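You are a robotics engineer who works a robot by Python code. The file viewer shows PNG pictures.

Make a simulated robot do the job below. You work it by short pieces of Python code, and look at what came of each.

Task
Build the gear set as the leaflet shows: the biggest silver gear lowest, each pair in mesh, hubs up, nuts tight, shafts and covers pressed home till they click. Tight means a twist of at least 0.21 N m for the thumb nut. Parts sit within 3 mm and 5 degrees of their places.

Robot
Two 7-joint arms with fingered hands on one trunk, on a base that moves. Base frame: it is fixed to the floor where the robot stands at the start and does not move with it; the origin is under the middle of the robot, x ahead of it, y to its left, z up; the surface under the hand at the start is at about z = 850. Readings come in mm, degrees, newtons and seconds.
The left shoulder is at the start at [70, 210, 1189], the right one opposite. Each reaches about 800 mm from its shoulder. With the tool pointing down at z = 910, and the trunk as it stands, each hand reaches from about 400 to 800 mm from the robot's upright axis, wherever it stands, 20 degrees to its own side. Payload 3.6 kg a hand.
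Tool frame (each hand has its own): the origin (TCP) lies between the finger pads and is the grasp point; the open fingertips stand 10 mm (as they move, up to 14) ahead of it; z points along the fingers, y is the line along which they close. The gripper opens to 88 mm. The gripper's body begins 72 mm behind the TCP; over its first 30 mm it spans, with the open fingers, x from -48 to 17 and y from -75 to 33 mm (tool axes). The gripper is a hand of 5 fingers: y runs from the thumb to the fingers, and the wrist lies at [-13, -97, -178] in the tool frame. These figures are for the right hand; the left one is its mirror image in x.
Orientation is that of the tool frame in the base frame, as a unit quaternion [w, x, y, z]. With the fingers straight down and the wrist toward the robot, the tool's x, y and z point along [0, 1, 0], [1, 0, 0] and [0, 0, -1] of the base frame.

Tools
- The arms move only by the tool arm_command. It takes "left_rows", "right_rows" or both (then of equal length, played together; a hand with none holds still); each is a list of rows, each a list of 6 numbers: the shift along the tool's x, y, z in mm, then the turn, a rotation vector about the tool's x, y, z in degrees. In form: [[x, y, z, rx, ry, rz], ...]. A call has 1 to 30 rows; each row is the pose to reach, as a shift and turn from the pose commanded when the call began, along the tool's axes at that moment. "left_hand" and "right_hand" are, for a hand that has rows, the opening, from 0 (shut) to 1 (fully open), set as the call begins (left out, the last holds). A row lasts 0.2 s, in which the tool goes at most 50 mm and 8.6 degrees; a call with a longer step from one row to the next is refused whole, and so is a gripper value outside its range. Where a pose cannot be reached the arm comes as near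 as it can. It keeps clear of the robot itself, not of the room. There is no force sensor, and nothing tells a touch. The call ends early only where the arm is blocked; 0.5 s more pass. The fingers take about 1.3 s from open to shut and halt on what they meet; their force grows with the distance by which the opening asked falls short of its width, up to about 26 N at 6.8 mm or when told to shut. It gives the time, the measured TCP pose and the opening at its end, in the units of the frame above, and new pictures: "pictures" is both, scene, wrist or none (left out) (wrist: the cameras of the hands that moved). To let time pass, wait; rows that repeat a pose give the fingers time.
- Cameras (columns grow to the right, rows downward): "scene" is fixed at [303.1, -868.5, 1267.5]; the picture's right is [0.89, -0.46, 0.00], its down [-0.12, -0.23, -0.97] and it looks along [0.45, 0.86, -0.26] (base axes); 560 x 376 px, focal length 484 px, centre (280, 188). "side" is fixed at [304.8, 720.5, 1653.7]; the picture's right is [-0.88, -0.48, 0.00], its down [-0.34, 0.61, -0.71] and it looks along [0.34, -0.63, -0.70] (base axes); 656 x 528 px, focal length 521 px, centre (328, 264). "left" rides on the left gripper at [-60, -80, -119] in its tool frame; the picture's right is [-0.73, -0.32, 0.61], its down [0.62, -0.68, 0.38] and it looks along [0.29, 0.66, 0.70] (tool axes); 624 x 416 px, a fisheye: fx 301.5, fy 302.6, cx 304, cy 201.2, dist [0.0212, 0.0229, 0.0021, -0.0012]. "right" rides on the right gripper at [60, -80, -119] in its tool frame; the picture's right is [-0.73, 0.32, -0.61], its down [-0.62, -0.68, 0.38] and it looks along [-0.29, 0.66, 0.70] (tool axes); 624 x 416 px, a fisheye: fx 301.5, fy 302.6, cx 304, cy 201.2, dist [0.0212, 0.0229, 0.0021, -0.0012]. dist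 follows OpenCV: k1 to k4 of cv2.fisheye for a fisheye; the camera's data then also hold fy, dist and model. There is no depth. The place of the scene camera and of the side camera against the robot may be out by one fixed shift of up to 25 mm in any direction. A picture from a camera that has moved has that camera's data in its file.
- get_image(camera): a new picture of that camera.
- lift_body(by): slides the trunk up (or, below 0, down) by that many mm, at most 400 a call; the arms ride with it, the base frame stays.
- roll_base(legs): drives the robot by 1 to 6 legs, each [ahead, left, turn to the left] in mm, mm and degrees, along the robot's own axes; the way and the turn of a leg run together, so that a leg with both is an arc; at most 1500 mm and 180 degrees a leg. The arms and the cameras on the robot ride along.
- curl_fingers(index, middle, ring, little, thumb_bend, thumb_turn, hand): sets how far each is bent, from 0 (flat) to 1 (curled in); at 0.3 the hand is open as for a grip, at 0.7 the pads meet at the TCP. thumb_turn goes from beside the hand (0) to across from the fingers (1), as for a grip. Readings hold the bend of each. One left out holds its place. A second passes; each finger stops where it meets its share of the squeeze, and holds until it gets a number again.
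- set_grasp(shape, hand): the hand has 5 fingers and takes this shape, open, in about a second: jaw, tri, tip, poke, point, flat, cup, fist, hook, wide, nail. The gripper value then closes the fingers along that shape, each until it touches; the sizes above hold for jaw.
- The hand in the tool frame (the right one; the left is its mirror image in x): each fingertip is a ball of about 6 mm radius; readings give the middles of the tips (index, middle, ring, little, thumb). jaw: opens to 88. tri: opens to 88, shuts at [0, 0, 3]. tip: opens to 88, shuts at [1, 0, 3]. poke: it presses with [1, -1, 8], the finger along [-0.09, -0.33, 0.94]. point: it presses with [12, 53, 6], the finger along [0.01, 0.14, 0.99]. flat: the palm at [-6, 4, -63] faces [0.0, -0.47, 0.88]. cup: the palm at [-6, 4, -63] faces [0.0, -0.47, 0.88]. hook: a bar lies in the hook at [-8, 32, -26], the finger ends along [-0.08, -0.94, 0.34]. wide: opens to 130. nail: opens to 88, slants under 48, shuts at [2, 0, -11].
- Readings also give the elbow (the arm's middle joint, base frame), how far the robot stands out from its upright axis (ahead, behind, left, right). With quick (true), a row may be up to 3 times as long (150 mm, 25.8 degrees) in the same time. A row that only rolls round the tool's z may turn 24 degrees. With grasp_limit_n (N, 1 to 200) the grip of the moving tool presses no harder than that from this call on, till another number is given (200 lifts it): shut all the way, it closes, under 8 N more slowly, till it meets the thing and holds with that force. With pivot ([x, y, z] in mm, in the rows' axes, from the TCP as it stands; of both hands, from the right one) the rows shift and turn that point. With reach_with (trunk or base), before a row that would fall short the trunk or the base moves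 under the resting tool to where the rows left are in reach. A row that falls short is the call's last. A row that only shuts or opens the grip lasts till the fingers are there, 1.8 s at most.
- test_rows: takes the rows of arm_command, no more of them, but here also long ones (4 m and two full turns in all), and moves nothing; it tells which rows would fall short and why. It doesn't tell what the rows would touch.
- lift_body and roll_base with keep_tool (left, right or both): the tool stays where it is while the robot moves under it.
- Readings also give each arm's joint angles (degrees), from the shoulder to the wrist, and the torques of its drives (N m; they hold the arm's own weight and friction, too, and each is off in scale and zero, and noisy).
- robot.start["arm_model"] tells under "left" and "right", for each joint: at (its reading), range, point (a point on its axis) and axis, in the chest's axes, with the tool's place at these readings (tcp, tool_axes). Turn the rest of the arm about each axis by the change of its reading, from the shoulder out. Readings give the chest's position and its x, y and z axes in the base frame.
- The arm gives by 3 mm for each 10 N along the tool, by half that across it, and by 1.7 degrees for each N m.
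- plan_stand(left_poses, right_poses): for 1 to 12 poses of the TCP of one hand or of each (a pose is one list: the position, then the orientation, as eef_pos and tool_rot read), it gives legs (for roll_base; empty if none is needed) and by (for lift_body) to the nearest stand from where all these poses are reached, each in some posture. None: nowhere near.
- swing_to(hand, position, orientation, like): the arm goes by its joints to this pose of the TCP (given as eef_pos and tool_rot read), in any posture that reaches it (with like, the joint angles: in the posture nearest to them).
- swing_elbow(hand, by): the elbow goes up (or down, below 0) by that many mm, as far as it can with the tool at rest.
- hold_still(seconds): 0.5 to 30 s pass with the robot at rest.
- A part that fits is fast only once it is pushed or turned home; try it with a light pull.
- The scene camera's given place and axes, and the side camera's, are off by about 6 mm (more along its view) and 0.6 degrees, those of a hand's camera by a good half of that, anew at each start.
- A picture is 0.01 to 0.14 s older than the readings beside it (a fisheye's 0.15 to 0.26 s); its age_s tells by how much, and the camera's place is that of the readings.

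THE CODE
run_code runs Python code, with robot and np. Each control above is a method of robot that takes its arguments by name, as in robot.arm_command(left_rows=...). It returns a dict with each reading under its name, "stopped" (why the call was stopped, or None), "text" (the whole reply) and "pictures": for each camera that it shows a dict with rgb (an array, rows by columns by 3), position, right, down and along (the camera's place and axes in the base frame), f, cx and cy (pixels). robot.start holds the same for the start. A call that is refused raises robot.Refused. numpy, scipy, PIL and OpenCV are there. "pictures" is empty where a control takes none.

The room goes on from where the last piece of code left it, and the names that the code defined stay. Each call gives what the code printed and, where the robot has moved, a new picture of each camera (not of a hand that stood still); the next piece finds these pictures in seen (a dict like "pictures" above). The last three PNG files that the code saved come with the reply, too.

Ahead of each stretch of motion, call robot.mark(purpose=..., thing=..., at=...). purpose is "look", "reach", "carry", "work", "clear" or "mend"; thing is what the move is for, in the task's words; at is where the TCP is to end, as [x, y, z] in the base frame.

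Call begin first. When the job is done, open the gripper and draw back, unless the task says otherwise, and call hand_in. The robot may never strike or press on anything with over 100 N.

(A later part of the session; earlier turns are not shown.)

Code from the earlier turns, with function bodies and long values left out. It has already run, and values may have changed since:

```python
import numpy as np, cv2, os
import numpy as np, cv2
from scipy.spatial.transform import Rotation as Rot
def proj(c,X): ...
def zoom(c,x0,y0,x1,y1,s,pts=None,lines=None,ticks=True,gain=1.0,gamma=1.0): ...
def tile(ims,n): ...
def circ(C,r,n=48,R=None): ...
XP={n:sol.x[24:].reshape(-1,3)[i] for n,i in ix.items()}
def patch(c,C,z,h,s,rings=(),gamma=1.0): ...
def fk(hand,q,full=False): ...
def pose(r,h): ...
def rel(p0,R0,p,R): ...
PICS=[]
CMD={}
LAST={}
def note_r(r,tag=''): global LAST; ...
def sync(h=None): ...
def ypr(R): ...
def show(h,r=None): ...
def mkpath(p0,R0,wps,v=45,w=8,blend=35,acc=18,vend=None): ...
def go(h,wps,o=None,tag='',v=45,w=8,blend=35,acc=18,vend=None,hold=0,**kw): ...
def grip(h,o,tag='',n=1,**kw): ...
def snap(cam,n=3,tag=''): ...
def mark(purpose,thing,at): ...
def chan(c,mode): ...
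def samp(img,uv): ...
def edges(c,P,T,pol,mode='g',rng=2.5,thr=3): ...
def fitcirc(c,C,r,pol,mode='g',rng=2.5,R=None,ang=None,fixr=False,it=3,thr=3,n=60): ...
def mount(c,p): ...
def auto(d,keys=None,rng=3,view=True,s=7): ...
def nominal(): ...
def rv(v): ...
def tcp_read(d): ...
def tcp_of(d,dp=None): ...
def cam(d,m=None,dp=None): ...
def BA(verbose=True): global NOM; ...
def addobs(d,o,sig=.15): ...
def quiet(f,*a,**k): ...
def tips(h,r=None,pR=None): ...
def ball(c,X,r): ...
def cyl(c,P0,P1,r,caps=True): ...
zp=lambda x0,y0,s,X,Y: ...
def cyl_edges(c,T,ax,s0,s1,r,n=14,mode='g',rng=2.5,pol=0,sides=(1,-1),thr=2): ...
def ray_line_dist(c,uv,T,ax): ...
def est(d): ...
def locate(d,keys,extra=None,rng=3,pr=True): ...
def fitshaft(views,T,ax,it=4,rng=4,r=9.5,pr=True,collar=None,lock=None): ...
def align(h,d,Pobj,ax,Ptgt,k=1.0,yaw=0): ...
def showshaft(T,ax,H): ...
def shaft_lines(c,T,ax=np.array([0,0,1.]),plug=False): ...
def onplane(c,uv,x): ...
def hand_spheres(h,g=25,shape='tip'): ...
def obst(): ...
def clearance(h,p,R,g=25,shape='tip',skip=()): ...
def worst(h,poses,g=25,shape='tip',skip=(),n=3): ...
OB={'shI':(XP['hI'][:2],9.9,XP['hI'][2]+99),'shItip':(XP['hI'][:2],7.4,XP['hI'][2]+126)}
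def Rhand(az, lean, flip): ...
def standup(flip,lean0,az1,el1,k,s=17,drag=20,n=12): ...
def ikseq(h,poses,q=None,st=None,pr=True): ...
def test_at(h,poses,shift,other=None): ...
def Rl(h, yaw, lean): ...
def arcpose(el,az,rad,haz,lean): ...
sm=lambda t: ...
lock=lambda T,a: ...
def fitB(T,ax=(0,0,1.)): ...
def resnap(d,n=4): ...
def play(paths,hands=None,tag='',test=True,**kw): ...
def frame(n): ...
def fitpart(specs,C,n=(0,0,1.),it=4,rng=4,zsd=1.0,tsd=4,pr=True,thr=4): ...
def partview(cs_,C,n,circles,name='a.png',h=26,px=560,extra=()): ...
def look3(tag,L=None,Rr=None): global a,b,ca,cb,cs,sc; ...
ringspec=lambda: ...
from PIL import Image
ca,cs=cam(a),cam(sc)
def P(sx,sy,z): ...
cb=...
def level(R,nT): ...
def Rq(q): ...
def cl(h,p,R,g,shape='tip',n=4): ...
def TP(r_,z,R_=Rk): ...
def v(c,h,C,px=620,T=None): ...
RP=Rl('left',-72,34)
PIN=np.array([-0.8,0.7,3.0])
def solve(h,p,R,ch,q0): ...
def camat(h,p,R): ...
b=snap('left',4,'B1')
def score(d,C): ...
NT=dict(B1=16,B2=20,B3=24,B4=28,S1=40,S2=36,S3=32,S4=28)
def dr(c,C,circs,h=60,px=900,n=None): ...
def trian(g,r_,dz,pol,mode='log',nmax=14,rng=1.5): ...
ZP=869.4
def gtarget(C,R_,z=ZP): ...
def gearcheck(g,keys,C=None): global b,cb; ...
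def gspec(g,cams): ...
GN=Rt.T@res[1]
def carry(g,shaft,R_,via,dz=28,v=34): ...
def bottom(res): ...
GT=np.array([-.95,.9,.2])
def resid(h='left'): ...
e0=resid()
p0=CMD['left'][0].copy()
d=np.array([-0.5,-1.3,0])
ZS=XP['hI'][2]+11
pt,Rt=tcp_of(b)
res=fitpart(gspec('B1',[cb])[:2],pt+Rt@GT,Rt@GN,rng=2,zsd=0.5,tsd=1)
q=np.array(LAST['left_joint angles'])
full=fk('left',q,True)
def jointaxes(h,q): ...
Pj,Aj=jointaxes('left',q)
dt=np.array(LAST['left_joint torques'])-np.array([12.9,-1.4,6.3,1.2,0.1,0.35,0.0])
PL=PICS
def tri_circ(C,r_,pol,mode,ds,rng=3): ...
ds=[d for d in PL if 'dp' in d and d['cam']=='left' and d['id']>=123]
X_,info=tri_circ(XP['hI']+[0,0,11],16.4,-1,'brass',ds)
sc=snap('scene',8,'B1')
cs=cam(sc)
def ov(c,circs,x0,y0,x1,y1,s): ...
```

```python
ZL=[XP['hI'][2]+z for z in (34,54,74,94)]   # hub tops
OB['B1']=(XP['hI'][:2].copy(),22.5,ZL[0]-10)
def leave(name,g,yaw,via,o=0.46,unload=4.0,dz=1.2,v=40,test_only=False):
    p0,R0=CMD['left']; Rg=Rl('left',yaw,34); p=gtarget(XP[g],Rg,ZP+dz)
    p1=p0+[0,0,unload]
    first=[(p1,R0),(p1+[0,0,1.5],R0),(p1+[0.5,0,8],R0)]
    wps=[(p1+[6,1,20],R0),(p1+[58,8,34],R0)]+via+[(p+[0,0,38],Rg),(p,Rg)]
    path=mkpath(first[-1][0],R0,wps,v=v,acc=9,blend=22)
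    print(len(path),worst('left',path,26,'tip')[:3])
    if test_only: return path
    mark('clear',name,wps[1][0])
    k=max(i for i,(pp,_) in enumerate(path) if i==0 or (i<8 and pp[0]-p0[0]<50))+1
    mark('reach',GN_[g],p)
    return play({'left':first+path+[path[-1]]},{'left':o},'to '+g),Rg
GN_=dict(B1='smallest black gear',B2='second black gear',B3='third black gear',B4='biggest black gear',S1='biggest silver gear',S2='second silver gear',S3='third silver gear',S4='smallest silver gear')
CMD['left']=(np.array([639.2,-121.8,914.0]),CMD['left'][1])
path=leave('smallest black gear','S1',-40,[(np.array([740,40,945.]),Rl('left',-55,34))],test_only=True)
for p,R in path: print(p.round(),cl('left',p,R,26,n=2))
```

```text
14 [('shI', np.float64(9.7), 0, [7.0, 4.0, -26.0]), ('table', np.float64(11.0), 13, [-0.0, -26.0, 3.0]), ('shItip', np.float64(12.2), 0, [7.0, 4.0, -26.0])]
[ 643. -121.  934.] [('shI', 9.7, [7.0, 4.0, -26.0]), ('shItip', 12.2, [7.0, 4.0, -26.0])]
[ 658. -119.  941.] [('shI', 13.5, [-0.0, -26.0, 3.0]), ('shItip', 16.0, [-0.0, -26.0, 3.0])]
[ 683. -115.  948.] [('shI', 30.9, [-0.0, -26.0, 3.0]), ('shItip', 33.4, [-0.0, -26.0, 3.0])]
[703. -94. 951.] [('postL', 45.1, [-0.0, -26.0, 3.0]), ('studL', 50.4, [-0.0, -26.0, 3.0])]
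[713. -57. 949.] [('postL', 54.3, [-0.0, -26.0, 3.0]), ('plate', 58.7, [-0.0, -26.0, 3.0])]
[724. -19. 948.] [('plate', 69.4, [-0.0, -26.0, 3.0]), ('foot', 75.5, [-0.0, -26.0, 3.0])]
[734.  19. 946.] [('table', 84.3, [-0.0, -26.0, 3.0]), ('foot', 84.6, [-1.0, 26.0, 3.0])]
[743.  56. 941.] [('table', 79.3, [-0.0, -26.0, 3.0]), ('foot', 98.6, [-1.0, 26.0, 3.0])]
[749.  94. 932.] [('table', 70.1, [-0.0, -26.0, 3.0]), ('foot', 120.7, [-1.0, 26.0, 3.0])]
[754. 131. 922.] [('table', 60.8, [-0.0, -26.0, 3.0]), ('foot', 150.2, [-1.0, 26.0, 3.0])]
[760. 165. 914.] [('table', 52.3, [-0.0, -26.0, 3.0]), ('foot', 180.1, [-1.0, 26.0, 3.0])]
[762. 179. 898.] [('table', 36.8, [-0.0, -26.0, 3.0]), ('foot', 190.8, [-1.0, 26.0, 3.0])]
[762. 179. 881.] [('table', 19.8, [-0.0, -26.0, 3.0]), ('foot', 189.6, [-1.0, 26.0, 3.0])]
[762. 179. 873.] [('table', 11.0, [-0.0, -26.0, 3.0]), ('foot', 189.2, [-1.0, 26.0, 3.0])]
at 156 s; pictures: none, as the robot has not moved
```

```python
def release(name,o=0.46,unload=4.0,out=(58,8,34)):
    p0,R0=CMD['left']; p1=p0+[0,0,unload]
    first=[(p1,R0),(p1+[0,0,1.5],R0),(p1+[0.5,0,8],R0)]
    path=mkpath(first[-1][0],R0,[(p1+[6,1,20],R0),(p1+out,R0)],v=30,acc=12,blend=12)
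    print(worst('left',path,26,'tip')[:2])
    mark('clear',name,path[-1][0])
    return play({'left':first+path},{'left':o},'release '+name)
def togear(g,yaw,via,dz=1.2,v=42,o=None):
    p0,R0=CMD['left']; Rg=Rl('left',yaw,34); p=gtarget(XP[g],Rg,ZP+dz)
    path=mkpath(p0,R0,via+[(p+[0,0,38],Rg),(p,Rg)],v=v,acc=9,blend=30)
    print(len(path),worst('left',path,26,'tip')[:3])
    mark('reach',GN_[g],p)
    play({'left':path+[path[-1]]},None if o is None else {'left':o},'to '+g); return Rg
release('smallest black gear')
look3('B1 on',L=['pRs','cov1','brL','brR','boL','boR','tO','tI','S4'])
bB1=b
tile([patch(cb,XP['hI'],ZL[0]-10,40,8,gamma=.6),ov(cs,[],230,235,290,290,640/55)],2).save('b.png')
Rg=togear('S1',-40,[(np.array([735,0,945.]),Rl('left',-60,34))])
C,pt,Rt,Hm=gearcheck('S1',['S1','B2','cov2','bea1','cov1','B4','S2'])
```

```text
[('shI', np.float64(10.3), 0, [-0.0, -26.0, 3.0]), ('shItip', np.float64(12.8), 0, [-0.0, -26.0, 3.0])]
left t=157.5 pos [ 694.6 -114.1  950. ] ypr [-72.01 -32.31  -9.8 ] gap 40.4 | meas-cmd [-2.6 -0.3 -2. ] rot [ 0.18  0.18 -0.01]
   q [69.7, 8.1, -92.6, 68.1, 118.3, -49.7, -19.5] tq [14.2, -2.24, 6.04, 1.89, 0.28, 0.08, 0.0] stopped None
   meas-true [-3.3 -0.1 -0.7]
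locate right ['brL', 'brR', 'boL', 'boR', 'rkA', 'rkB', 'S4', 'cov1', 'bea2', 'bea1'] dp [-0.54 -0.46  0.45  0.03  0.17  0.08] max res px 0.31 tcp [ 738.83 -408.28 1110.29] [55.05 -0.18  0.14]
locate left ['pRs', 'cov1', 'brR', 'tI', 'S4'] dp [-0.48 -0.17  0.    0.02 -0.   -0.07] max res px 0.28 tcp [ 695.17 -113.97  950.5 ] [-72.1  -32.34  -9.75]
12 [('table', np.float64(11.0), 11, [-0.0, -26.0, 3.0]), ('postL', np.float64(46.4), 1, [-0.0, -26.0, 3.0]), ('shI', np.float64(50.1), 0, [-0.0, -26.0, 3.0])]
left t=160.9 pos [762.1 180.1 871.3] ypr [-40.29 -21.16 -25.24] gap 39.9 | meas-cmd [ 0.1  0.8 -1.3] rot [ 0.01 -0.04 -0.29]
   q [56.9, 46.2, -86.0, 74.4, 127.3, -40.7, -32.9] tq [11.19, 1.76, 4.82, 2.24, 0.09, 0.05, 0.0] stopped None
   meas-true [-0.6  1.1 -0. ]
locate left ['S1', 'B2', 'B4'] dp [-0.26  0.02  0.29  0.    0.05 -0.06] max res px 0.16 tcp [762.74 179.69 872.31] [-40.36 -21.27 -25.21]
bore [761.01 177.06 872.39] 10.32 0.92 | index [ 1.7 25.2 -3. ] thumb [  1.2 -27.3  -2.2] pin [ 0.78  0.32 -2.12] [0.4, 25.6, 3.2] [-0.4, -26.9, 2.9]
at 161 s; pictures: scene, left, side, b.png, a.png
```

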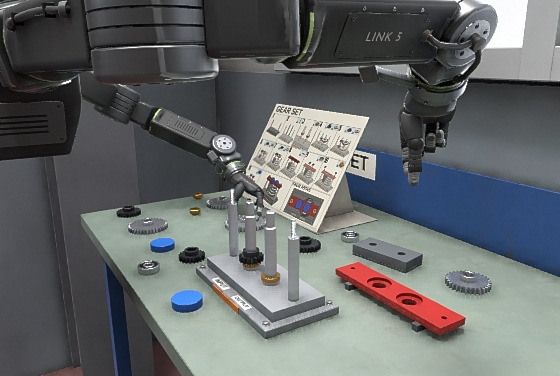

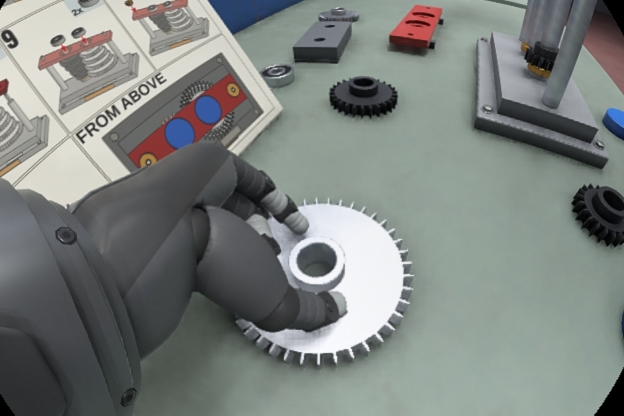

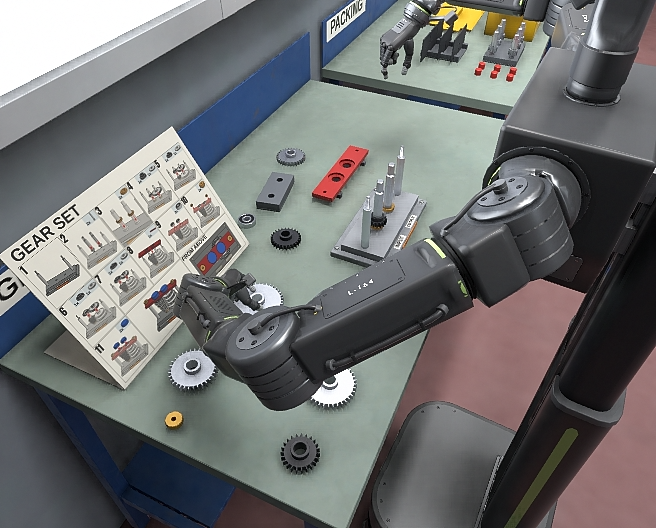

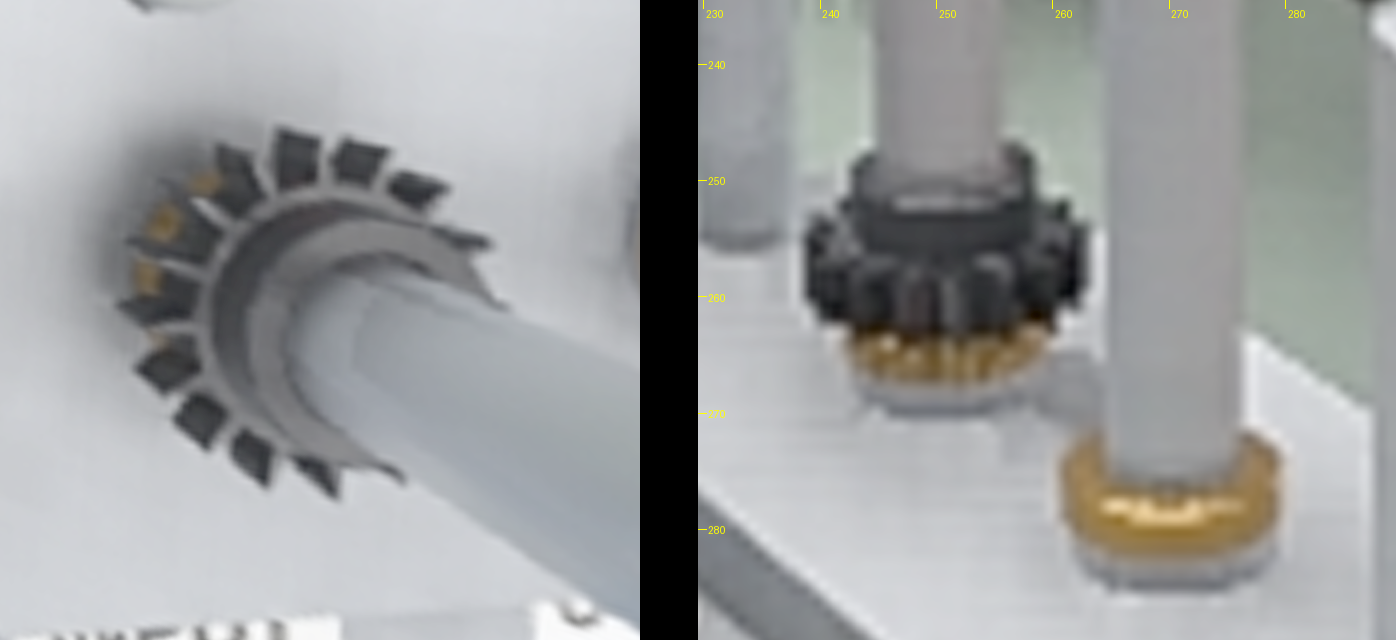

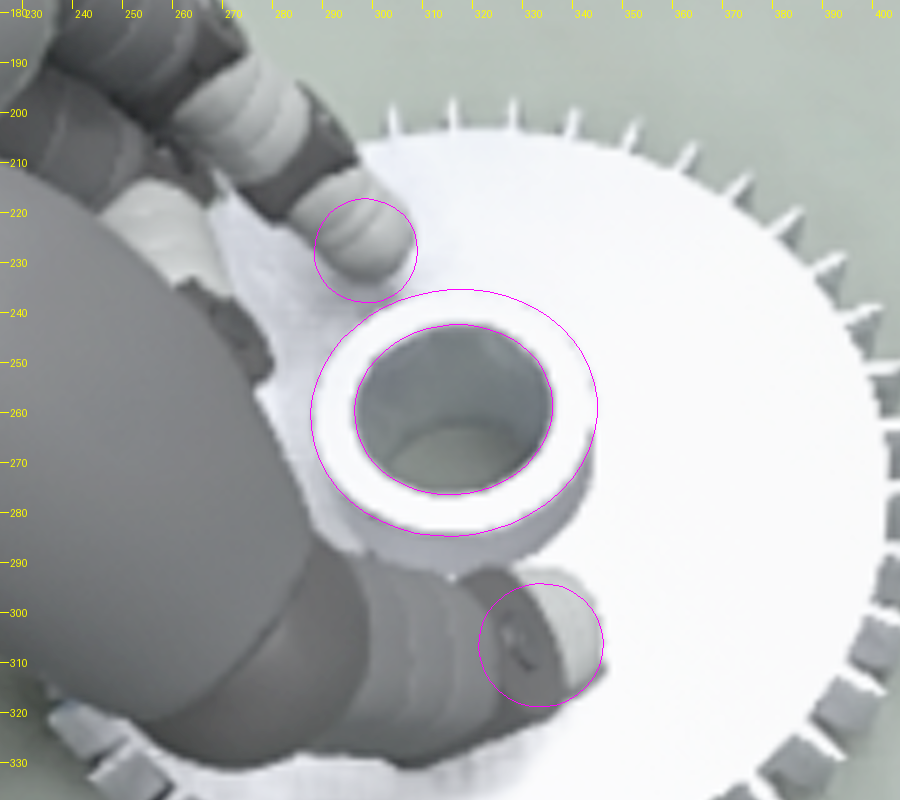

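```python
def pick(g,Rg,pin,F=14,keys=None,lift=22,want=(-0.7,0.0,-3.0),gain=0.85):
    global C,pt,Rt,Hm,GT,GN,res
    dd=(np.array(want)-np.array(pin))*gain
    p=CMD['left'][0]+Hm.T@dd
    go('left',[(p,Rg)],0.0,'shut '+g,hold=2,grasp_limit_n=F)
    tq0=np.array(LAST['left_joint torques'])
    C,pt,Rt,Hm=gearcheck(g,keys); im1=Image.open('a.png').copy()
    if not 21<LAST['left_finger_gap']<30: print('BAD GAP'); return
    mark('carry',GN_[g],XP['hI' if g[0]=='B' else 'hO']*[1,1,0]+[0,0,ZL[int(g[1])-1]])
    go('left',[(p+[0,0,lift],Rg)],None,'lift '+g,v=8,acc=3,hold=1)
    C2,pt,Rt,Hm=gearcheck(g,keys,C+[0,0,lift])
    res=fitpart(gspec(g,[cb]),C2,rng=3,zsd=1); res=fitpart(gspec(g,[cb]),*res,rng=2,zsd=1); GT=Rt.T@(res[0]-pt); GN=Rt.T@res[1]; print('in hand',GT.round(2),GN.round(3),'n in H',(Hm@res[1]).round(3),'gap',LAST['left_finger_gap'])
    rr=NT[g]*1.25
    partview([cb],res[0],res[1],[(10.35,0),(15,0),(rr-3.125,-10),(rr+2.5,-10)],'c.png',h=65,px=800)
    tile([im1,Image.open('c.png').copy()],2).save('a.png'); os.remove('c.png')
    XP[g+'_0']=XP.pop(g)
pick('S1',Rg,Hm@(pt+Rt@PIN-C),14,['B2','cov2','bea1','cov1','B4','rkA','brL','bea2'])
```

```text
left t=162.2 pos [761.6 178.1 873.4] ypr [-40.29 -21.16 -25.24] gap 24.0 | meas-cmd [ 0.6 -0.4  1.5] rot [ 0.01 -0.04 -0.29]
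   q [56.8, 46.2, -86.0, 74.6, 127.2, -40.5, -32.7] tq [10.42, 2.53, 4.34, 1.71, -0.12, -0.02, -0.05] stopped None
   meas-true [-0.1 -0.2  2.8]
locate left ['B2', 'B4', 'rkA', 'brL', 'bea2'] dp [ 0.15  0.26  0.44 -0.04 -0.04  0.03] max res px 0.18 tcp [761.62 178.56 872.78] [-40.29 -21.15 -25.29]
bore [760.89 177.29 872.39] 10.42 0.98 | index [-1.6 15.3 -1.2] thumb [ -1.4 -20.6  -1.3] pin [-0.9   0.43 -1.65] [-1.6, 15.6, 3.0] [-1.4, -20.3, 3.0]
left t=164.1 pos [760.9 177.3 892.2] ypr [-40.15 -21.14 -25.28] gap 0.0 | meas-cmd [-0.1 -1.2 -1.7] rot [ 0.02  0.   -0.15]
   q [59.1, 48.3, -86.4, 78.7, 125.4, -40.6, -28.6] tq [11.2, 2.13, 5.92, 2.1, 0.31, 0.02, 0.03] stopped None
   meas-true [-0.8 -1.  -0.4]
locate left ['B2', 'B4', 'rkA', 'brL', 'bea2'] dp [ 0.19  0.06  1.06 -0.06 -0.06  0.02] max res px 0.27 tcp [760.9  177.13 893.76] [-40.2  -21.09 -25.36]
bore [761.66 178.27 894.39] 11.53 0.12 | index [-5.2  1.9 -2. ] thumb [-2.2 -6.7 -3.5] pin [-3.7   0.86 -2.67] [-2.4, 1.7, 3.3] [0.9, -6.9, 2.8]
part [762.08 176.74 894.32] tilt [-0.01 -4.18] inliers [4, 2, 7] bias [-0.03  0.03 -0.04]
part [762.32 176.83 894.23] tilt [ 0.61 -3.82] inliers [5, 3, 7] bias [-0.01  0.01 -0.04]
in hand [ 0.3   1.27 -0.78] [-0.595  0.053 -0.802] n in H [-0.044  0.051  0.998] gap 0.0
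at 164 s; pictures: scene, left, side, a.png
```

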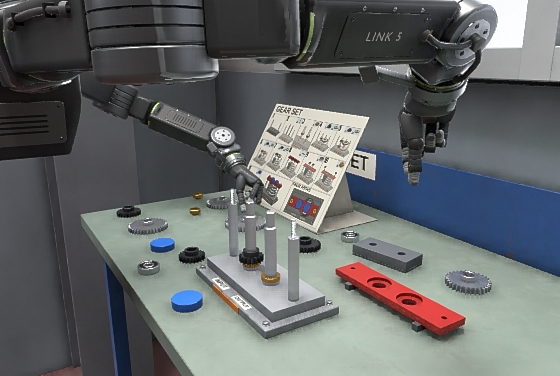

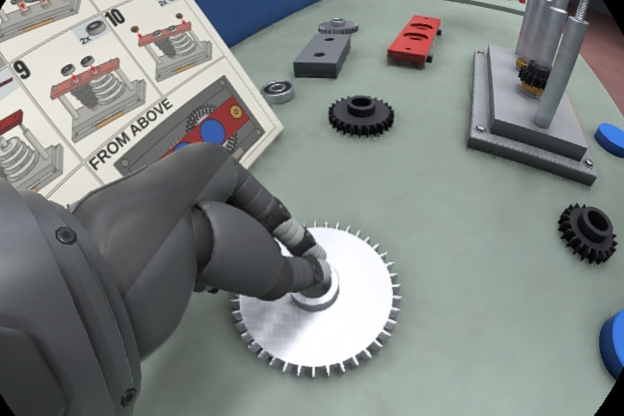

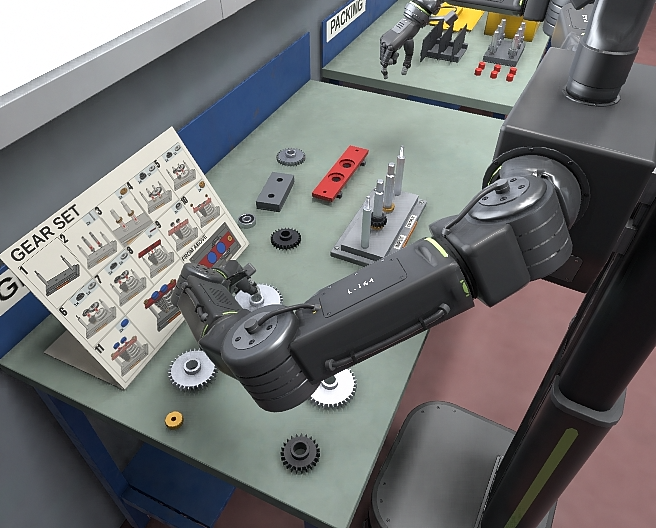

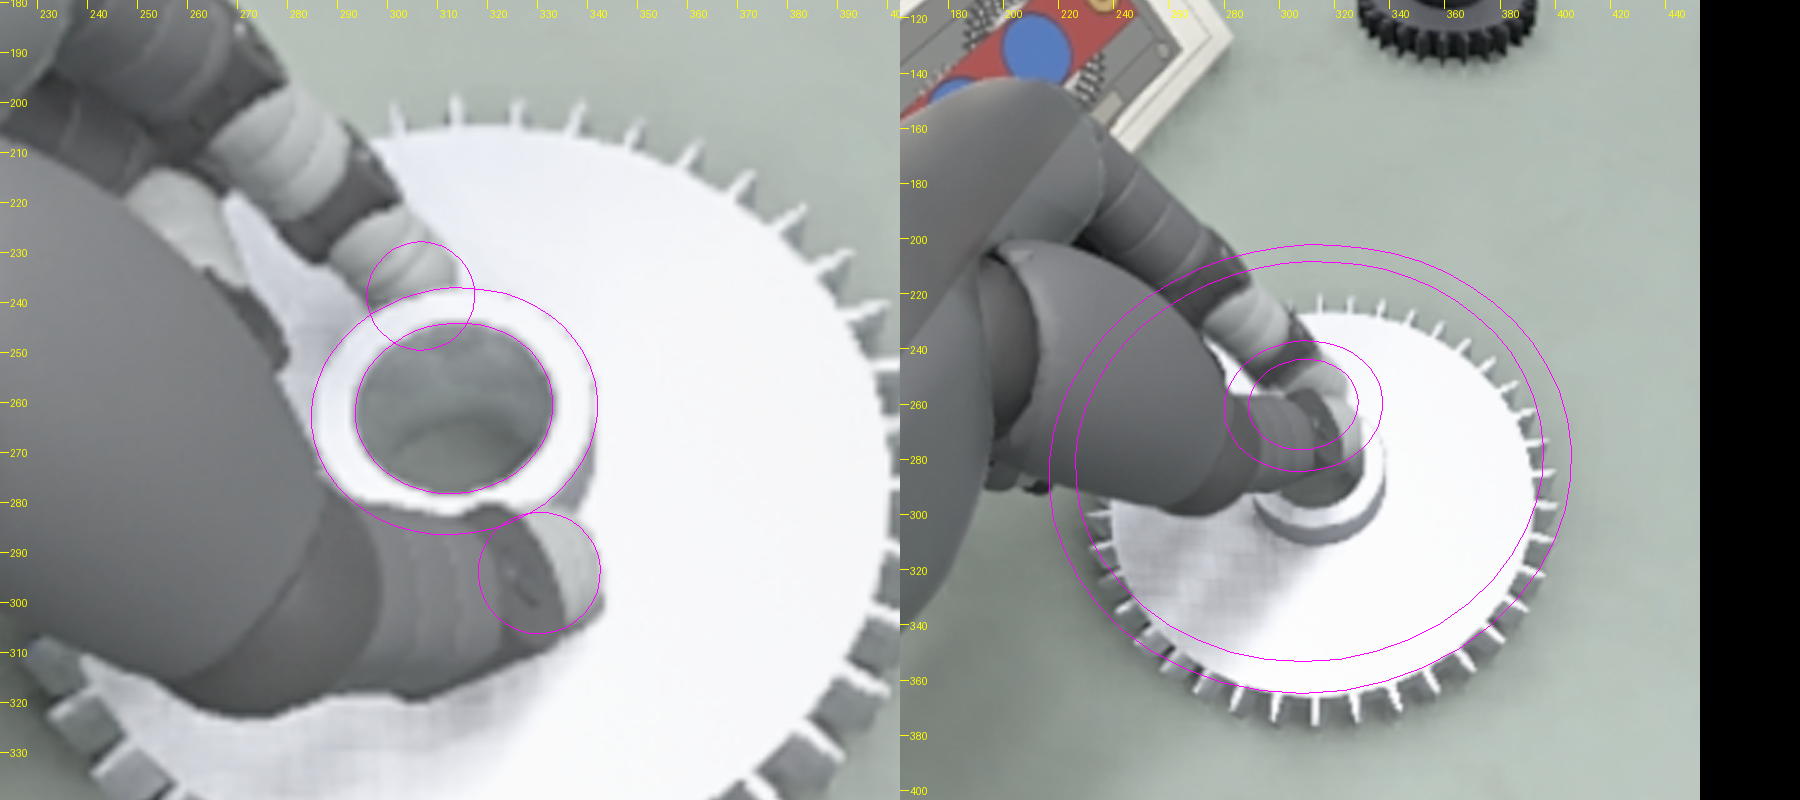

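```python
XP['S1']=XP.pop('S1_0')
f=fitcirc(cb,XP['S1']-[0,0,9.7],46.9,-1,'log',3); print(f['C'],f['r'],f['rms'],f['share'])
XP['S1'][:2]=f['C'][:2]
dsB=[d for d in PICS if d['tag']=='B1']; print([(d['id'],d['cam']) for d in dsB])
ims=[]
for i in (151,152,153):
    d=[x for x in PICS if x['id']==i][0]; c=cam(d); dl=[x for x in PICS if x['id']==152][0]
    T=tips('left',r=dl['r'],pR=tcp_of(dl)); u=proj(c,XP['tI']); h={'right':28,'left':60,'scene':20}[d['cam']]
    ims.append(zoom(c,int(u[0])-h,int(u[1])-h+8,int(u[0])+h,int(u[1])+h+8,310/h,lines=[ball(c,T[0],6),ball(c,T[4],6)],gamma=.7))
print(T-XP['tI'])
tile(ims,3).save('a.png')
```

```text
[760.7997767  178.02265218 862.68908003] 46.99742740951265 0.14884972198314853 0.7333333333333333
[(143, 'left'), (144, 'right'), (145, 'left'), (146, 'left'), (147, 'left'), (148, 'right'), (149, 'left'), (150, 'scene'), (151, 'right'), (152, 'left'), (153, 'scene'), (154, 'right'), (155, 'left'), (156, 'scene'), (158, 'scene')]
[[  4.90009357 -13.61483714  -3.64891183]
 [ 32.87658731  15.05421094  34.85526301]
 [ 45.06256099  22.27439676  31.90891574]
 [ 55.16037599  25.97550598  29.94526539]
 [ -5.3863096   19.9450363   -2.68205905]]
at 164 s; pictures: a.png
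```

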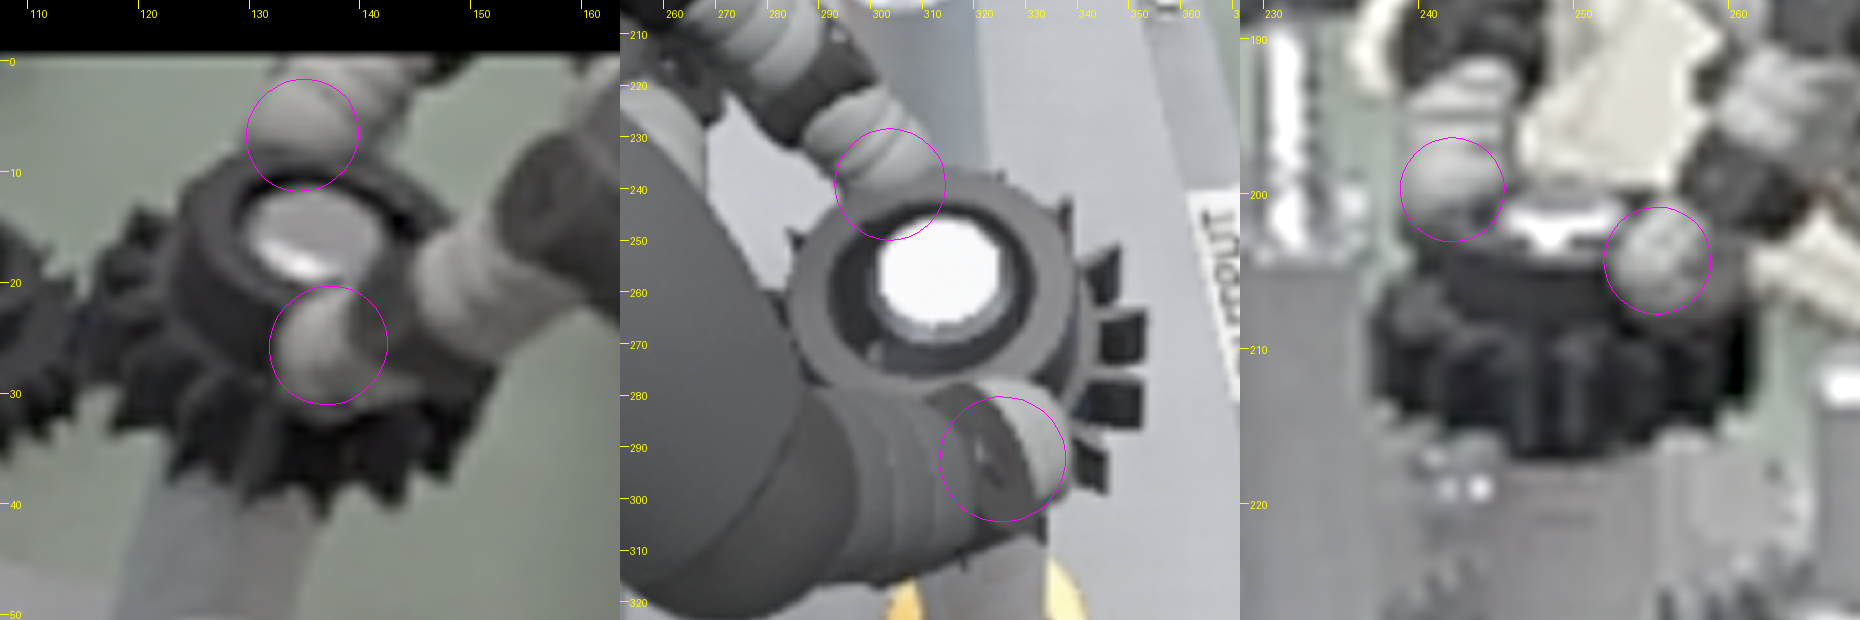

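```python
a=snap('right',8,'nail'); ca=cam(a); sc=snap('scene',8,'nail'); cs=cam(sc)
def tipview(d,h,k,hw,px=450,dl=None):
    c=cam(d); dl=dl or d; T=tips(h,r=dl['r'],pR=tcp_of(dl)); u=proj(c,T[k])
    return zoom(c,int(u[0])-hw,int(u[1])-hw,int(u[0])+hw,int(u[1])+hw,px/2/hw,lines=[ball(c,T[k],6)],gamma=.7,ticks=False)
G=lambda i:[x for x in PICS if x['id']==i][0]
print([(d['id'],d['cam'],d['tag']) for d in PICS[-30:]])
ims=[tipview(a,'right',0,25),tipview(a,'right',4,30),tipview(sc,'right',0,14,dl=a),tipview(G(143),'left',0,25),tipview(G(143),'left',4,30),tipview(G(124),'left',0,25),tipview(G(120),'left',4,14,dl=G(121)),tipview(G(120),'left',0,14,dl=G(121))]
tile(ims,4).save('a.png')
```

```text
[(137, 'right', 'r2'), (138, 'left', 'r2'), (139, 'scene', 'r2'), (140, 'right', 'r2'), (141, 'left', 'r2'), (142, 'scene', 'r2'), (143, 'left', 'B1'), (144, 'right', 'B1'), (145, 'left', 'B1'), (146, 'left', 'B1'), (147, 'left', 'B1'), (148, 'right', 'B1'), (149, 'left', 'B1'), (150, 'scene', 'B1'), (151, 'right', 'B1'), (152, 'left', 'B1'), (153, 'scene', 'B1'), (154, 'right', 'B1'), (155, 'left', 'B1'), (156, 'scene', 'B1'), (157, 'side', ''), (158, 'scene', 'B1'), (159, 'right', 'B1 on'), (160, 'left', 'B1 on'), (161, 'scene', 'B1 on'), (162, 'left', 'S1'), (163, 'left', 'S1'), (164, 'left', 'S1'), (165, 'right', 'nail'), (166, 'scene', 'nail')]
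at 166 s; pictures: a.png
```

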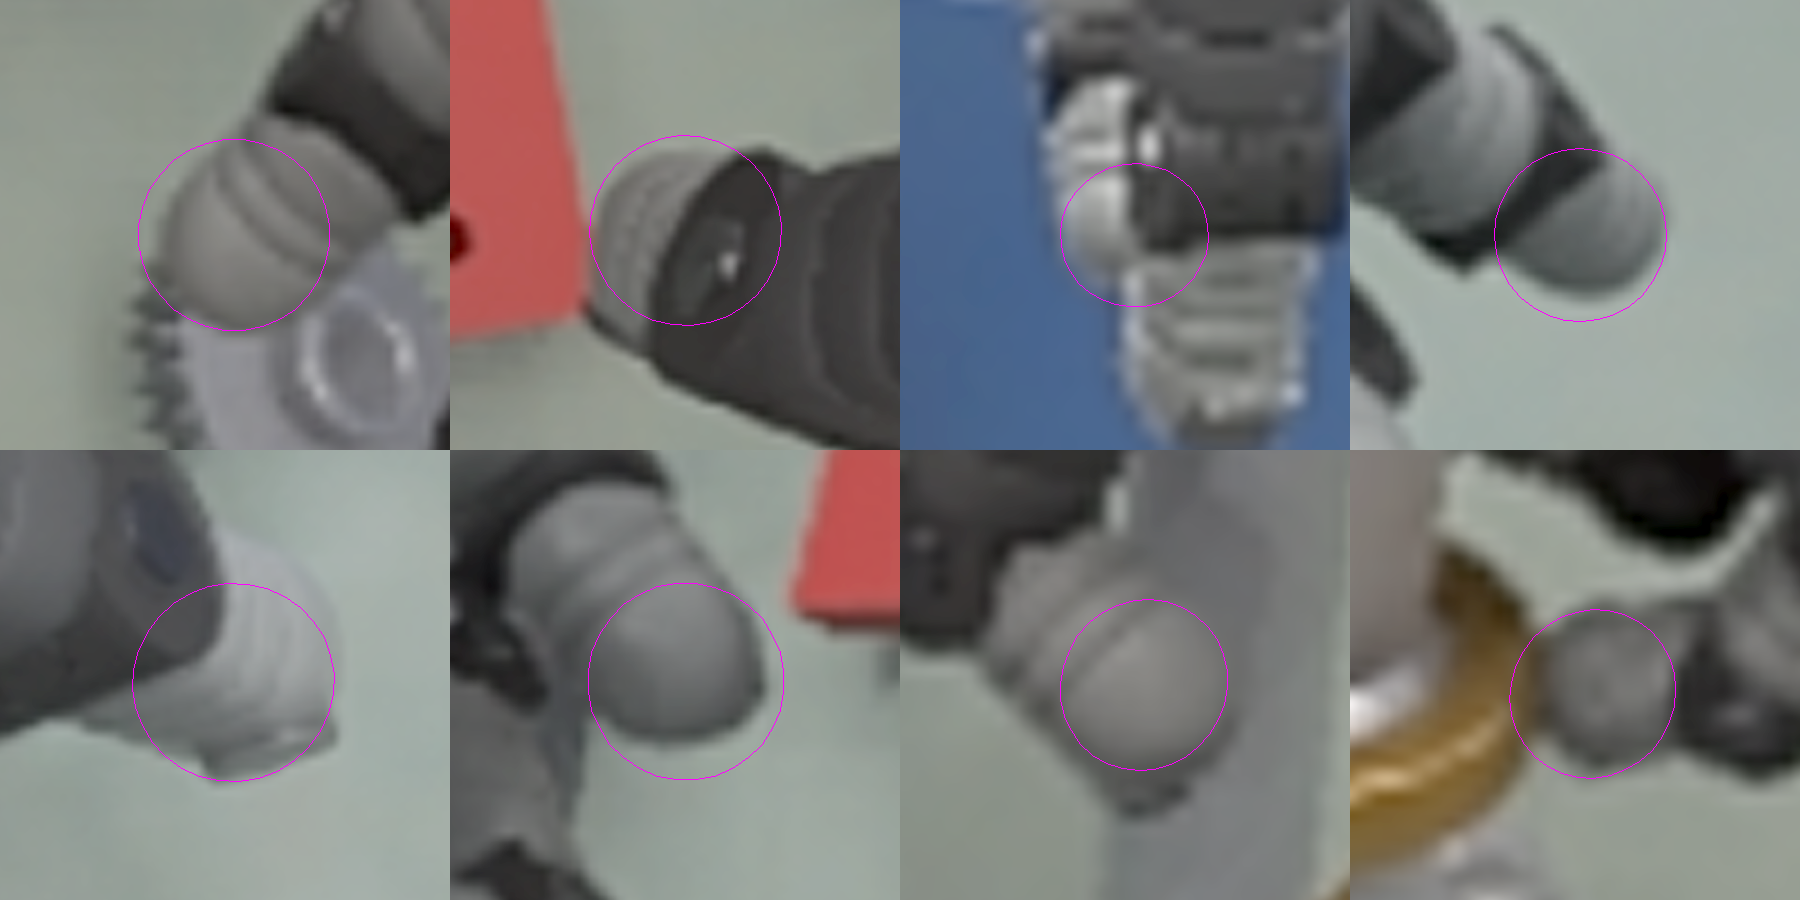

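```python
KS1=['B2','cov2','bea1','cov1','B4','rkA','brL','bea2']
b=snap('left',4,'S1'); locate(b,KS1); est(b)
p0=CMD['left'][0].copy()
hx,hy=Hm[0],Hm[1]
p=gtarget(XP['S1'],Rg,872.4-5.2)-0.3*hx
mark('mend',GN_['S1'],p)
path=[(p0,Rg),(p0+(p-p0)*[.6,.6,.1],Rg),(p+[0,0,14],Rg),(p+[0,0,7],Rg),(p+[0,0,2.5],Rg),(p,Rg),(p,Rg)]
r=play({'left':path},{'left':0.43},'S1 again')
C,pt,Rt,Hm=gearcheck('S1',KS1); print('visual-cmd',(pt-CMD['left'][0]).round(2))
```

```text
locate left ['B2', 'B4', 'rkA', 'brL', 'bea2'] dp [ 0.16  0.02  1.02 -0.06 -0.05 -0.01] max res px 0.24 tcp [760.92 177.14 893.71] [-40.22 -21.11 -25.35]
left t=168.2 pos [762.7 180.9 871.8] ypr [-40.26 -21.11 -25.34] gap 37.6 | meas-cmd [1.1 0.9 2.6] rot [-0.09 -0.09 -0.26]
   q [56.0, 46.2, -84.6, 74.1, 126.6, -41.4, -32.9] tq [7.89, 1.5, 3.42, 1.61, -0.28, -0.27, -0.14] stopped None
   meas-true [ 0.4 -0.3  3.7]
locate left ['B2', 'B4', 'rkA', 'brL', 'bea2'] dp [-0.18 -0.32  0.52 -0.02  0.02 -0.01] max res px 0.21 tcp [762.49 181.15 872.32] [-40.34 -21.21 -25.35]
bore [761.63 178.42 872.39] 10.32 0.95 | index [ 0.2 24.3 -2.9] thumb [  0.3 -26.3  -2.1] pin [ 0.29 -0.41 -2.11] [-0.4, 25.4, 3.7] [-0.8, -25.2, 2.9]
visual-cmd [0.91 1.11 3.08]
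at 168 s; pictures: scene, left, side, a.png
```

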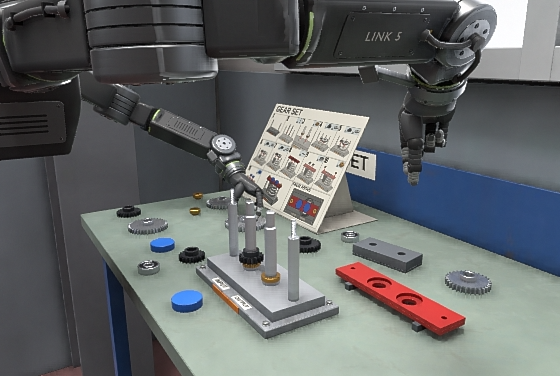

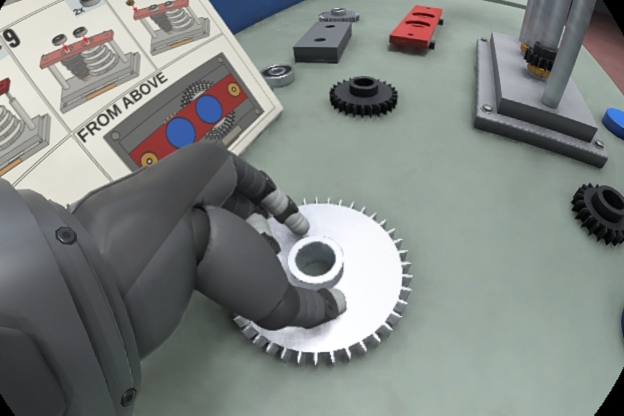

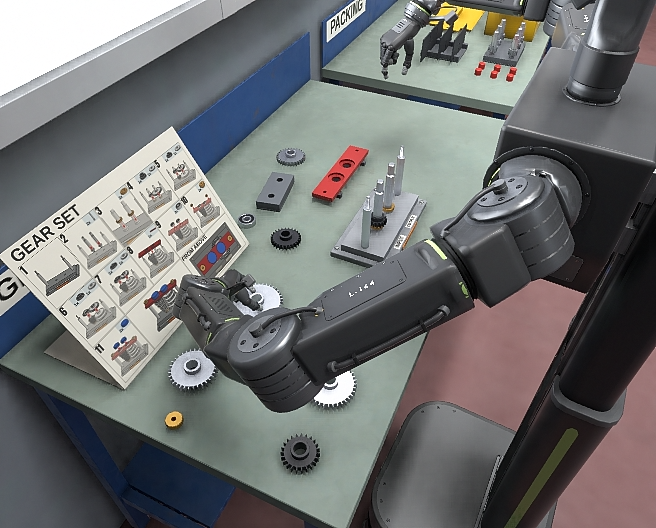

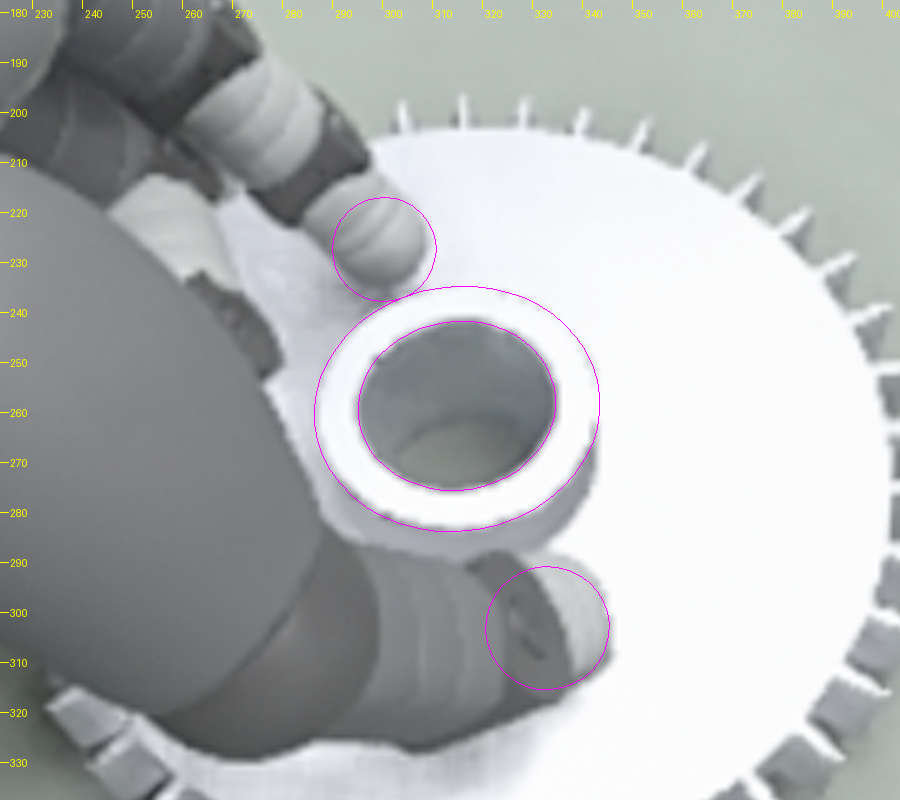

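```python
q=np.array(LAST['left_joint angles']); Pj,Aj=jointaxes('left',q)
dt=np.array(LAST['left_joint torques'])-np.array([11.19,1.9,5.0,2.15,0.15,0.04,0.01]); print(dt)
for nm,t_ in [('thumb',[-0.8,-25,2.9]),('index',[-.4,25.4,3.7]),('mid',[0,0,3]),('ringPIP',[21,25,-25]),('littlePIP',[36,22,-32]),('midPIP',[8,28,-22])]:
    X_=pt+Rt@np.array(t_,float); 
    J=np.array([-np.cross(Aj[i],X_-Pj[i])/1000 for i in range(7)]); w=np.array([1,1,1,1,6,6,10.])
    F=np.linalg.lstsq(J*w[:,None],dt*w,rcond=None)[0]; Fz=np.linalg.lstsq((J*w[:,None])[:,2:],dt*w,rcond=None)[0]
    print(nm,round(X_[2]-862.7,1),F.round(1),(J@F-dt).round(2),'| vertical only',Fz.round(1),(J[:,2]*Fz-dt).round(2))
S=hand_spheres('left',21,'tip'); print(type(S),np.shape(S[0]) if isinstance(S,tuple) else np.shape(S))
Ps,rs=(S if isinstance(S,tuple) else (np.array(S)[:,:3],np.array(S)[:,3]))
zz=(pt+Ps@Rt.T)[:,2]-rs-862.7
for i in np.argsort(zz)[:25]: print(Ps[i].round(),rs[i],zz[i].round(1))
sc=snap('scene',6,''); cs=cam(sc); sd=snap('side',6,''); cd=cam(sd)
u=proj(cd,pt); u2=proj(cs,pt)
tile([zoom(cd,int(u[0])-45,int(u[1])-45,int(u[0])+35,int(u[1])+35,10,gamma=.7),zoom(cs,int(u2[0])-30,int(u2[1])-35,int(u2[0])+30,int(u2[1])+25,800/60,gamma=.7)],2).save('a.png')
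```

```text
[-3.3  -0.4  -1.58 -0.54 -0.43 -0.31 -0.15]
thumb 7.6 [1.8 0.6 5.1] [ 0.44  0.09 -0.59  0.4  -0.04  0.02  0.03] | vertical only [4.8] [ 1.31  0.51  0.03 -0.1  -0.09  0.36 -0.01]
index 6.8 [1. 1. 5.] [ 0.62 -0.05 -0.54  0.34 -0.06 -0.    0.1 ] | vertical only [4.8] [ 1.09  0.6  -0.22 -0.21 -0.14  0.23  0.1 ]
mid 7.1 [1.3 0.8 5.1] [ 0.51  0.02 -0.58  0.36 -0.05  0.01  0.06] | vertical only [4.9] [ 1.14  0.55 -0.14 -0.17 -0.13  0.29  0.04]
ringPIP 18.6 [0.5 0.9 5.4] [ 0.5  -0.02 -0.56  0.19  0.03  0.02  0.2 ] | vertical only [5.4] [ 0.73  0.54 -0.42 -0.23 -0.04  0.15  0.2 ]
littlePIP 16.0 [0.  0.9 5.7] [ 0.52 -0.08 -0.5   0.13  0.1   0.06  0.24] | vertical only [5.3] [ 0.7   0.5  -0.4  -0.19  0.04  0.12  0.24]
midPIP 23.4 [0.8 0.9 5.2] [ 0.55 -0.01 -0.56  0.27 -0.01 -0.01  0.16] | vertical only [5.2] [ 0.83  0.57 -0.38 -0.23 -0.09  0.17  0.16]
<class 'numpy.ndarray'> (182, 4)
[ -0. -21.   3.] 6.5 0.6
[-1. 21.  3.] 6.0 1.7
[ -0. -23.  -2.] 6.875 4.2
[-2. 25. -2.] 6.25 6.4
[ -0. -25.  -6.] 7.25 7.7
[ 36.  20. -33.] 7.5 9.3
[ 36.  20. -33.] 7.5 9.3
[ 36.  15. -33.] 7.166666666666667 9.8
[ 35.   9. -33.] 6.833333333333333 10.3
[ 35.   4. -33.] 6.5 10.8
[ 35.   4. -33.] 6.5 10.8
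[-2. 29. -8.] 6.5 11.1
[-2. 29. -8.] 6.5 11.1
[ -0. -27. -11.] 7.625 11.3
[ 36.  21. -38.] 7.857142857142858 12.8
[ 22.  27. -29.] 7.5 13.8
[ 22.  27. -29.] 7.5 13.8
[ 22.  21. -29.] 7.25 14.2
[ 22.  16. -29.] 7.0 14.6
[ -0. -29. -16.] 8.0 14.8
[ -0. -29. -16.] 8.0 14.8
[ 21.  10. -29.] 6.75 15.0
[ 35.   2. -38.] 6.333333333333333 15.1
[ -3.  30. -13.] 6.75 15.3
[ 21.   4. -29.] 6.5 15.4
at 168 s; pictures: a.png
```

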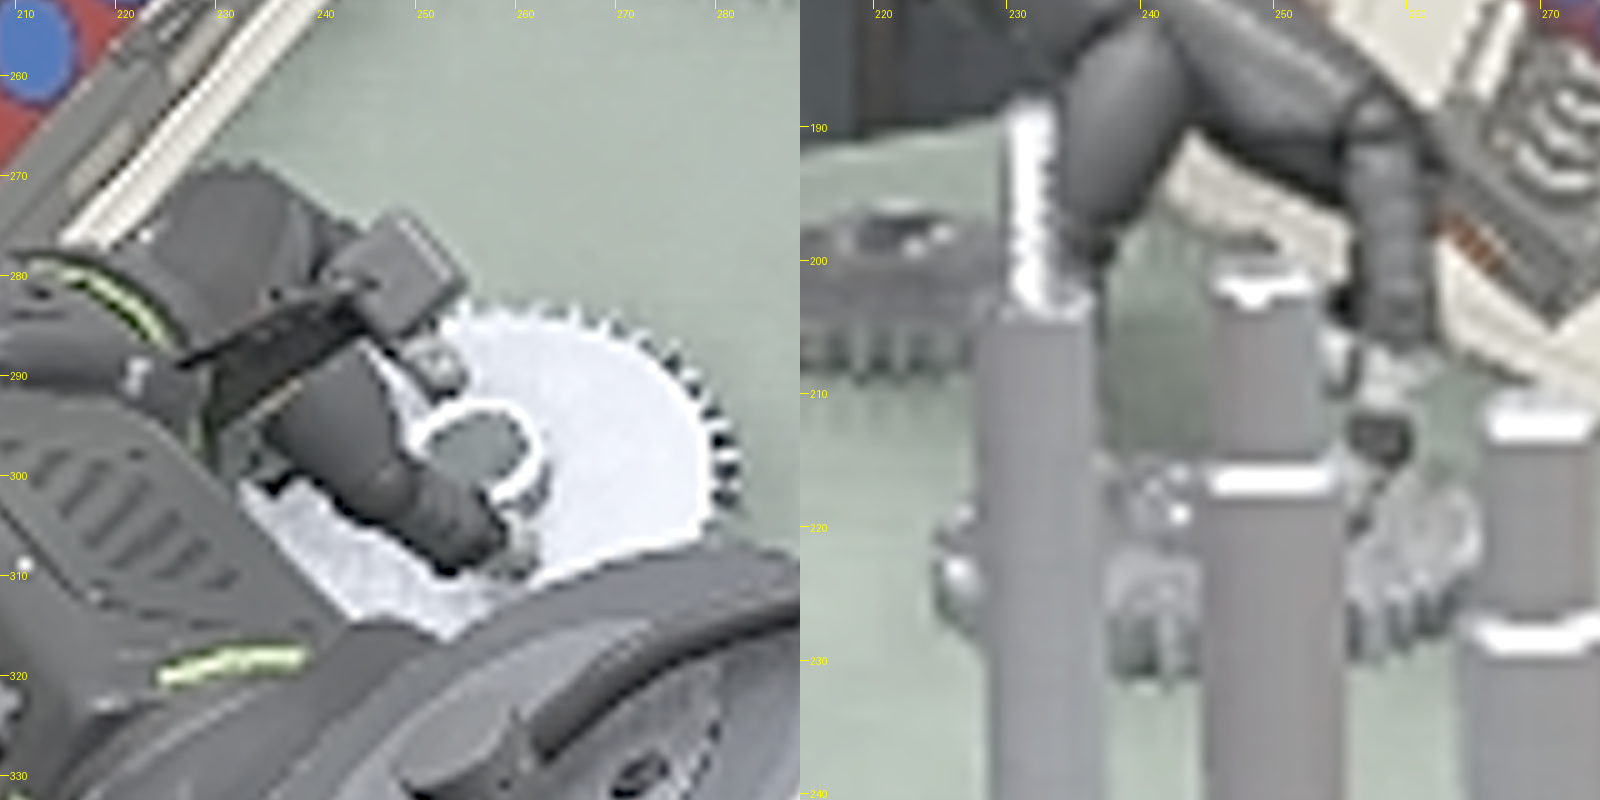

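```python
def state(tag,C0,g='S1',keys=None):
    global b,cb,pt,Rt
    b=snap('left',4,g); locate(b,keys or KS1,pr=False); cb=cam(b); pt,Rt=tcp_of(b)
    r_=quiet(fitpart,gspec(g,[cb]),C0[0],C0[1],4,3,2.0,4); r_=quiet(fitpart,gspec(g,[cb]),r_[0],r_[1],4,2,2.0,4)
    T=tips('left',pR=(pt,Rt))
    print(tag,'t',LAST['time'],'gap',LAST['left_finger_gap'],'tcp z',pt[2].round(2),'cmd',CMD['left'][0][2].round(2),'gear',r_[0].round(2),'n',np.degrees(Hm@r_[1])[:2].round(1),'in tool',(Rt.T@(r_[0]-pt)).round(2),'tips',(Hm@(T[0]-r_[0])).round(1),(Hm@(T[4]-r_[0])).round(1),'tq',LAST['left_joint torques'])
    u=proj(cb,r_[0]); return r_,zoom(cb,270,200,370,330,5,gamma=1.3,ticks=False)
ims=[]
st_,im=state('open',(C,np.array([0,0,1.]))); 
grip('left',0.0,'shut S1',n=3,grasp_limit_n=12)
st_,im=state('shut',st_); ims.append(im)
p=CMD['left'][0].copy()
for dz in (4,7):
    r=play({'left':[(p+[0,0,dz-1],Rg),(p+[0,0,dz],Rg)]},None,'test lift')
    st_,im=state('lift %d'%dz,st_); ims.append(im)
    if LAST['left_finger_gap']<21: break
tile(ims,4).save('a.png')
```

```text
open t 168.2 gap 37.6 tcp z 872.32 cmd 869.24 gear [761.41 178.62 872.86] n [ 0.2 -0.2] in tool [-2.49  0.83  1.04] tips [ 0.2 24.6 -3.3] [  0.4 -26.   -2.5] tq [7.89, 1.5, 3.42, 1.61, -0.28, -0.27, -0.14]
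left t=169.5 pos [762.6 180.7 872.5] ypr [-40.25 -20.88 -25.61] gap 23.6 | meas-cmd [1.  0.7 3.3] rot [-0.37 -0.34 -0.25]
   q [55.7, 46.2, -84.3, 74.0, 126.8, -41.2, -33.3] tq [7.35, 3.36, 2.4, 1.06, -0.71, -0.14, -0.1] stopped None
shut t 169.5 gap 23.6 tcp z 872.1 cmd 869.24 gear [760.82 178.57 873.18] n [ 0.  -0.1] in tool [-2.34 -0.53  0.28] tips [-0.2 17.2 -4.6] [  0.2 -19.7  -3.1] tq [7.35, 3.36, 2.4, 1.06, -0.71, -0.14, -0.1]
left t=170.4 pos [761.3 178.9 873. ] ypr [-40.26 -21.11 -25.34] gap 20.8 | meas-cmd [-0.3 -1.1 -0.2] rot [-0.09 -0.09 -0.26]
   q [57.2, 46.5, -86.8, 74.7, 128.2, -40.3, -33.5] tq [11.21, 3.52, 4.77, 1.74, 0.09, -0.07, 0.0] stopped None
   meas-true [-1.  -2.3  0.9]
lift 4 t 170.4 gap 20.8 tcp z 872.46 cmd 873.24 gear [760.94 178.5  872.95] n [0.4 0. ] in tool [-1.39  0.69  0.35] tips [-1.  15.9 -4.1] [  0.8 -19.6  -2.9] tq [11.21, 3.52, 4.77, 1.74, 0.09, -0.07, 0.0]
at 170 s; pictures: scene, left, side, a.png
```

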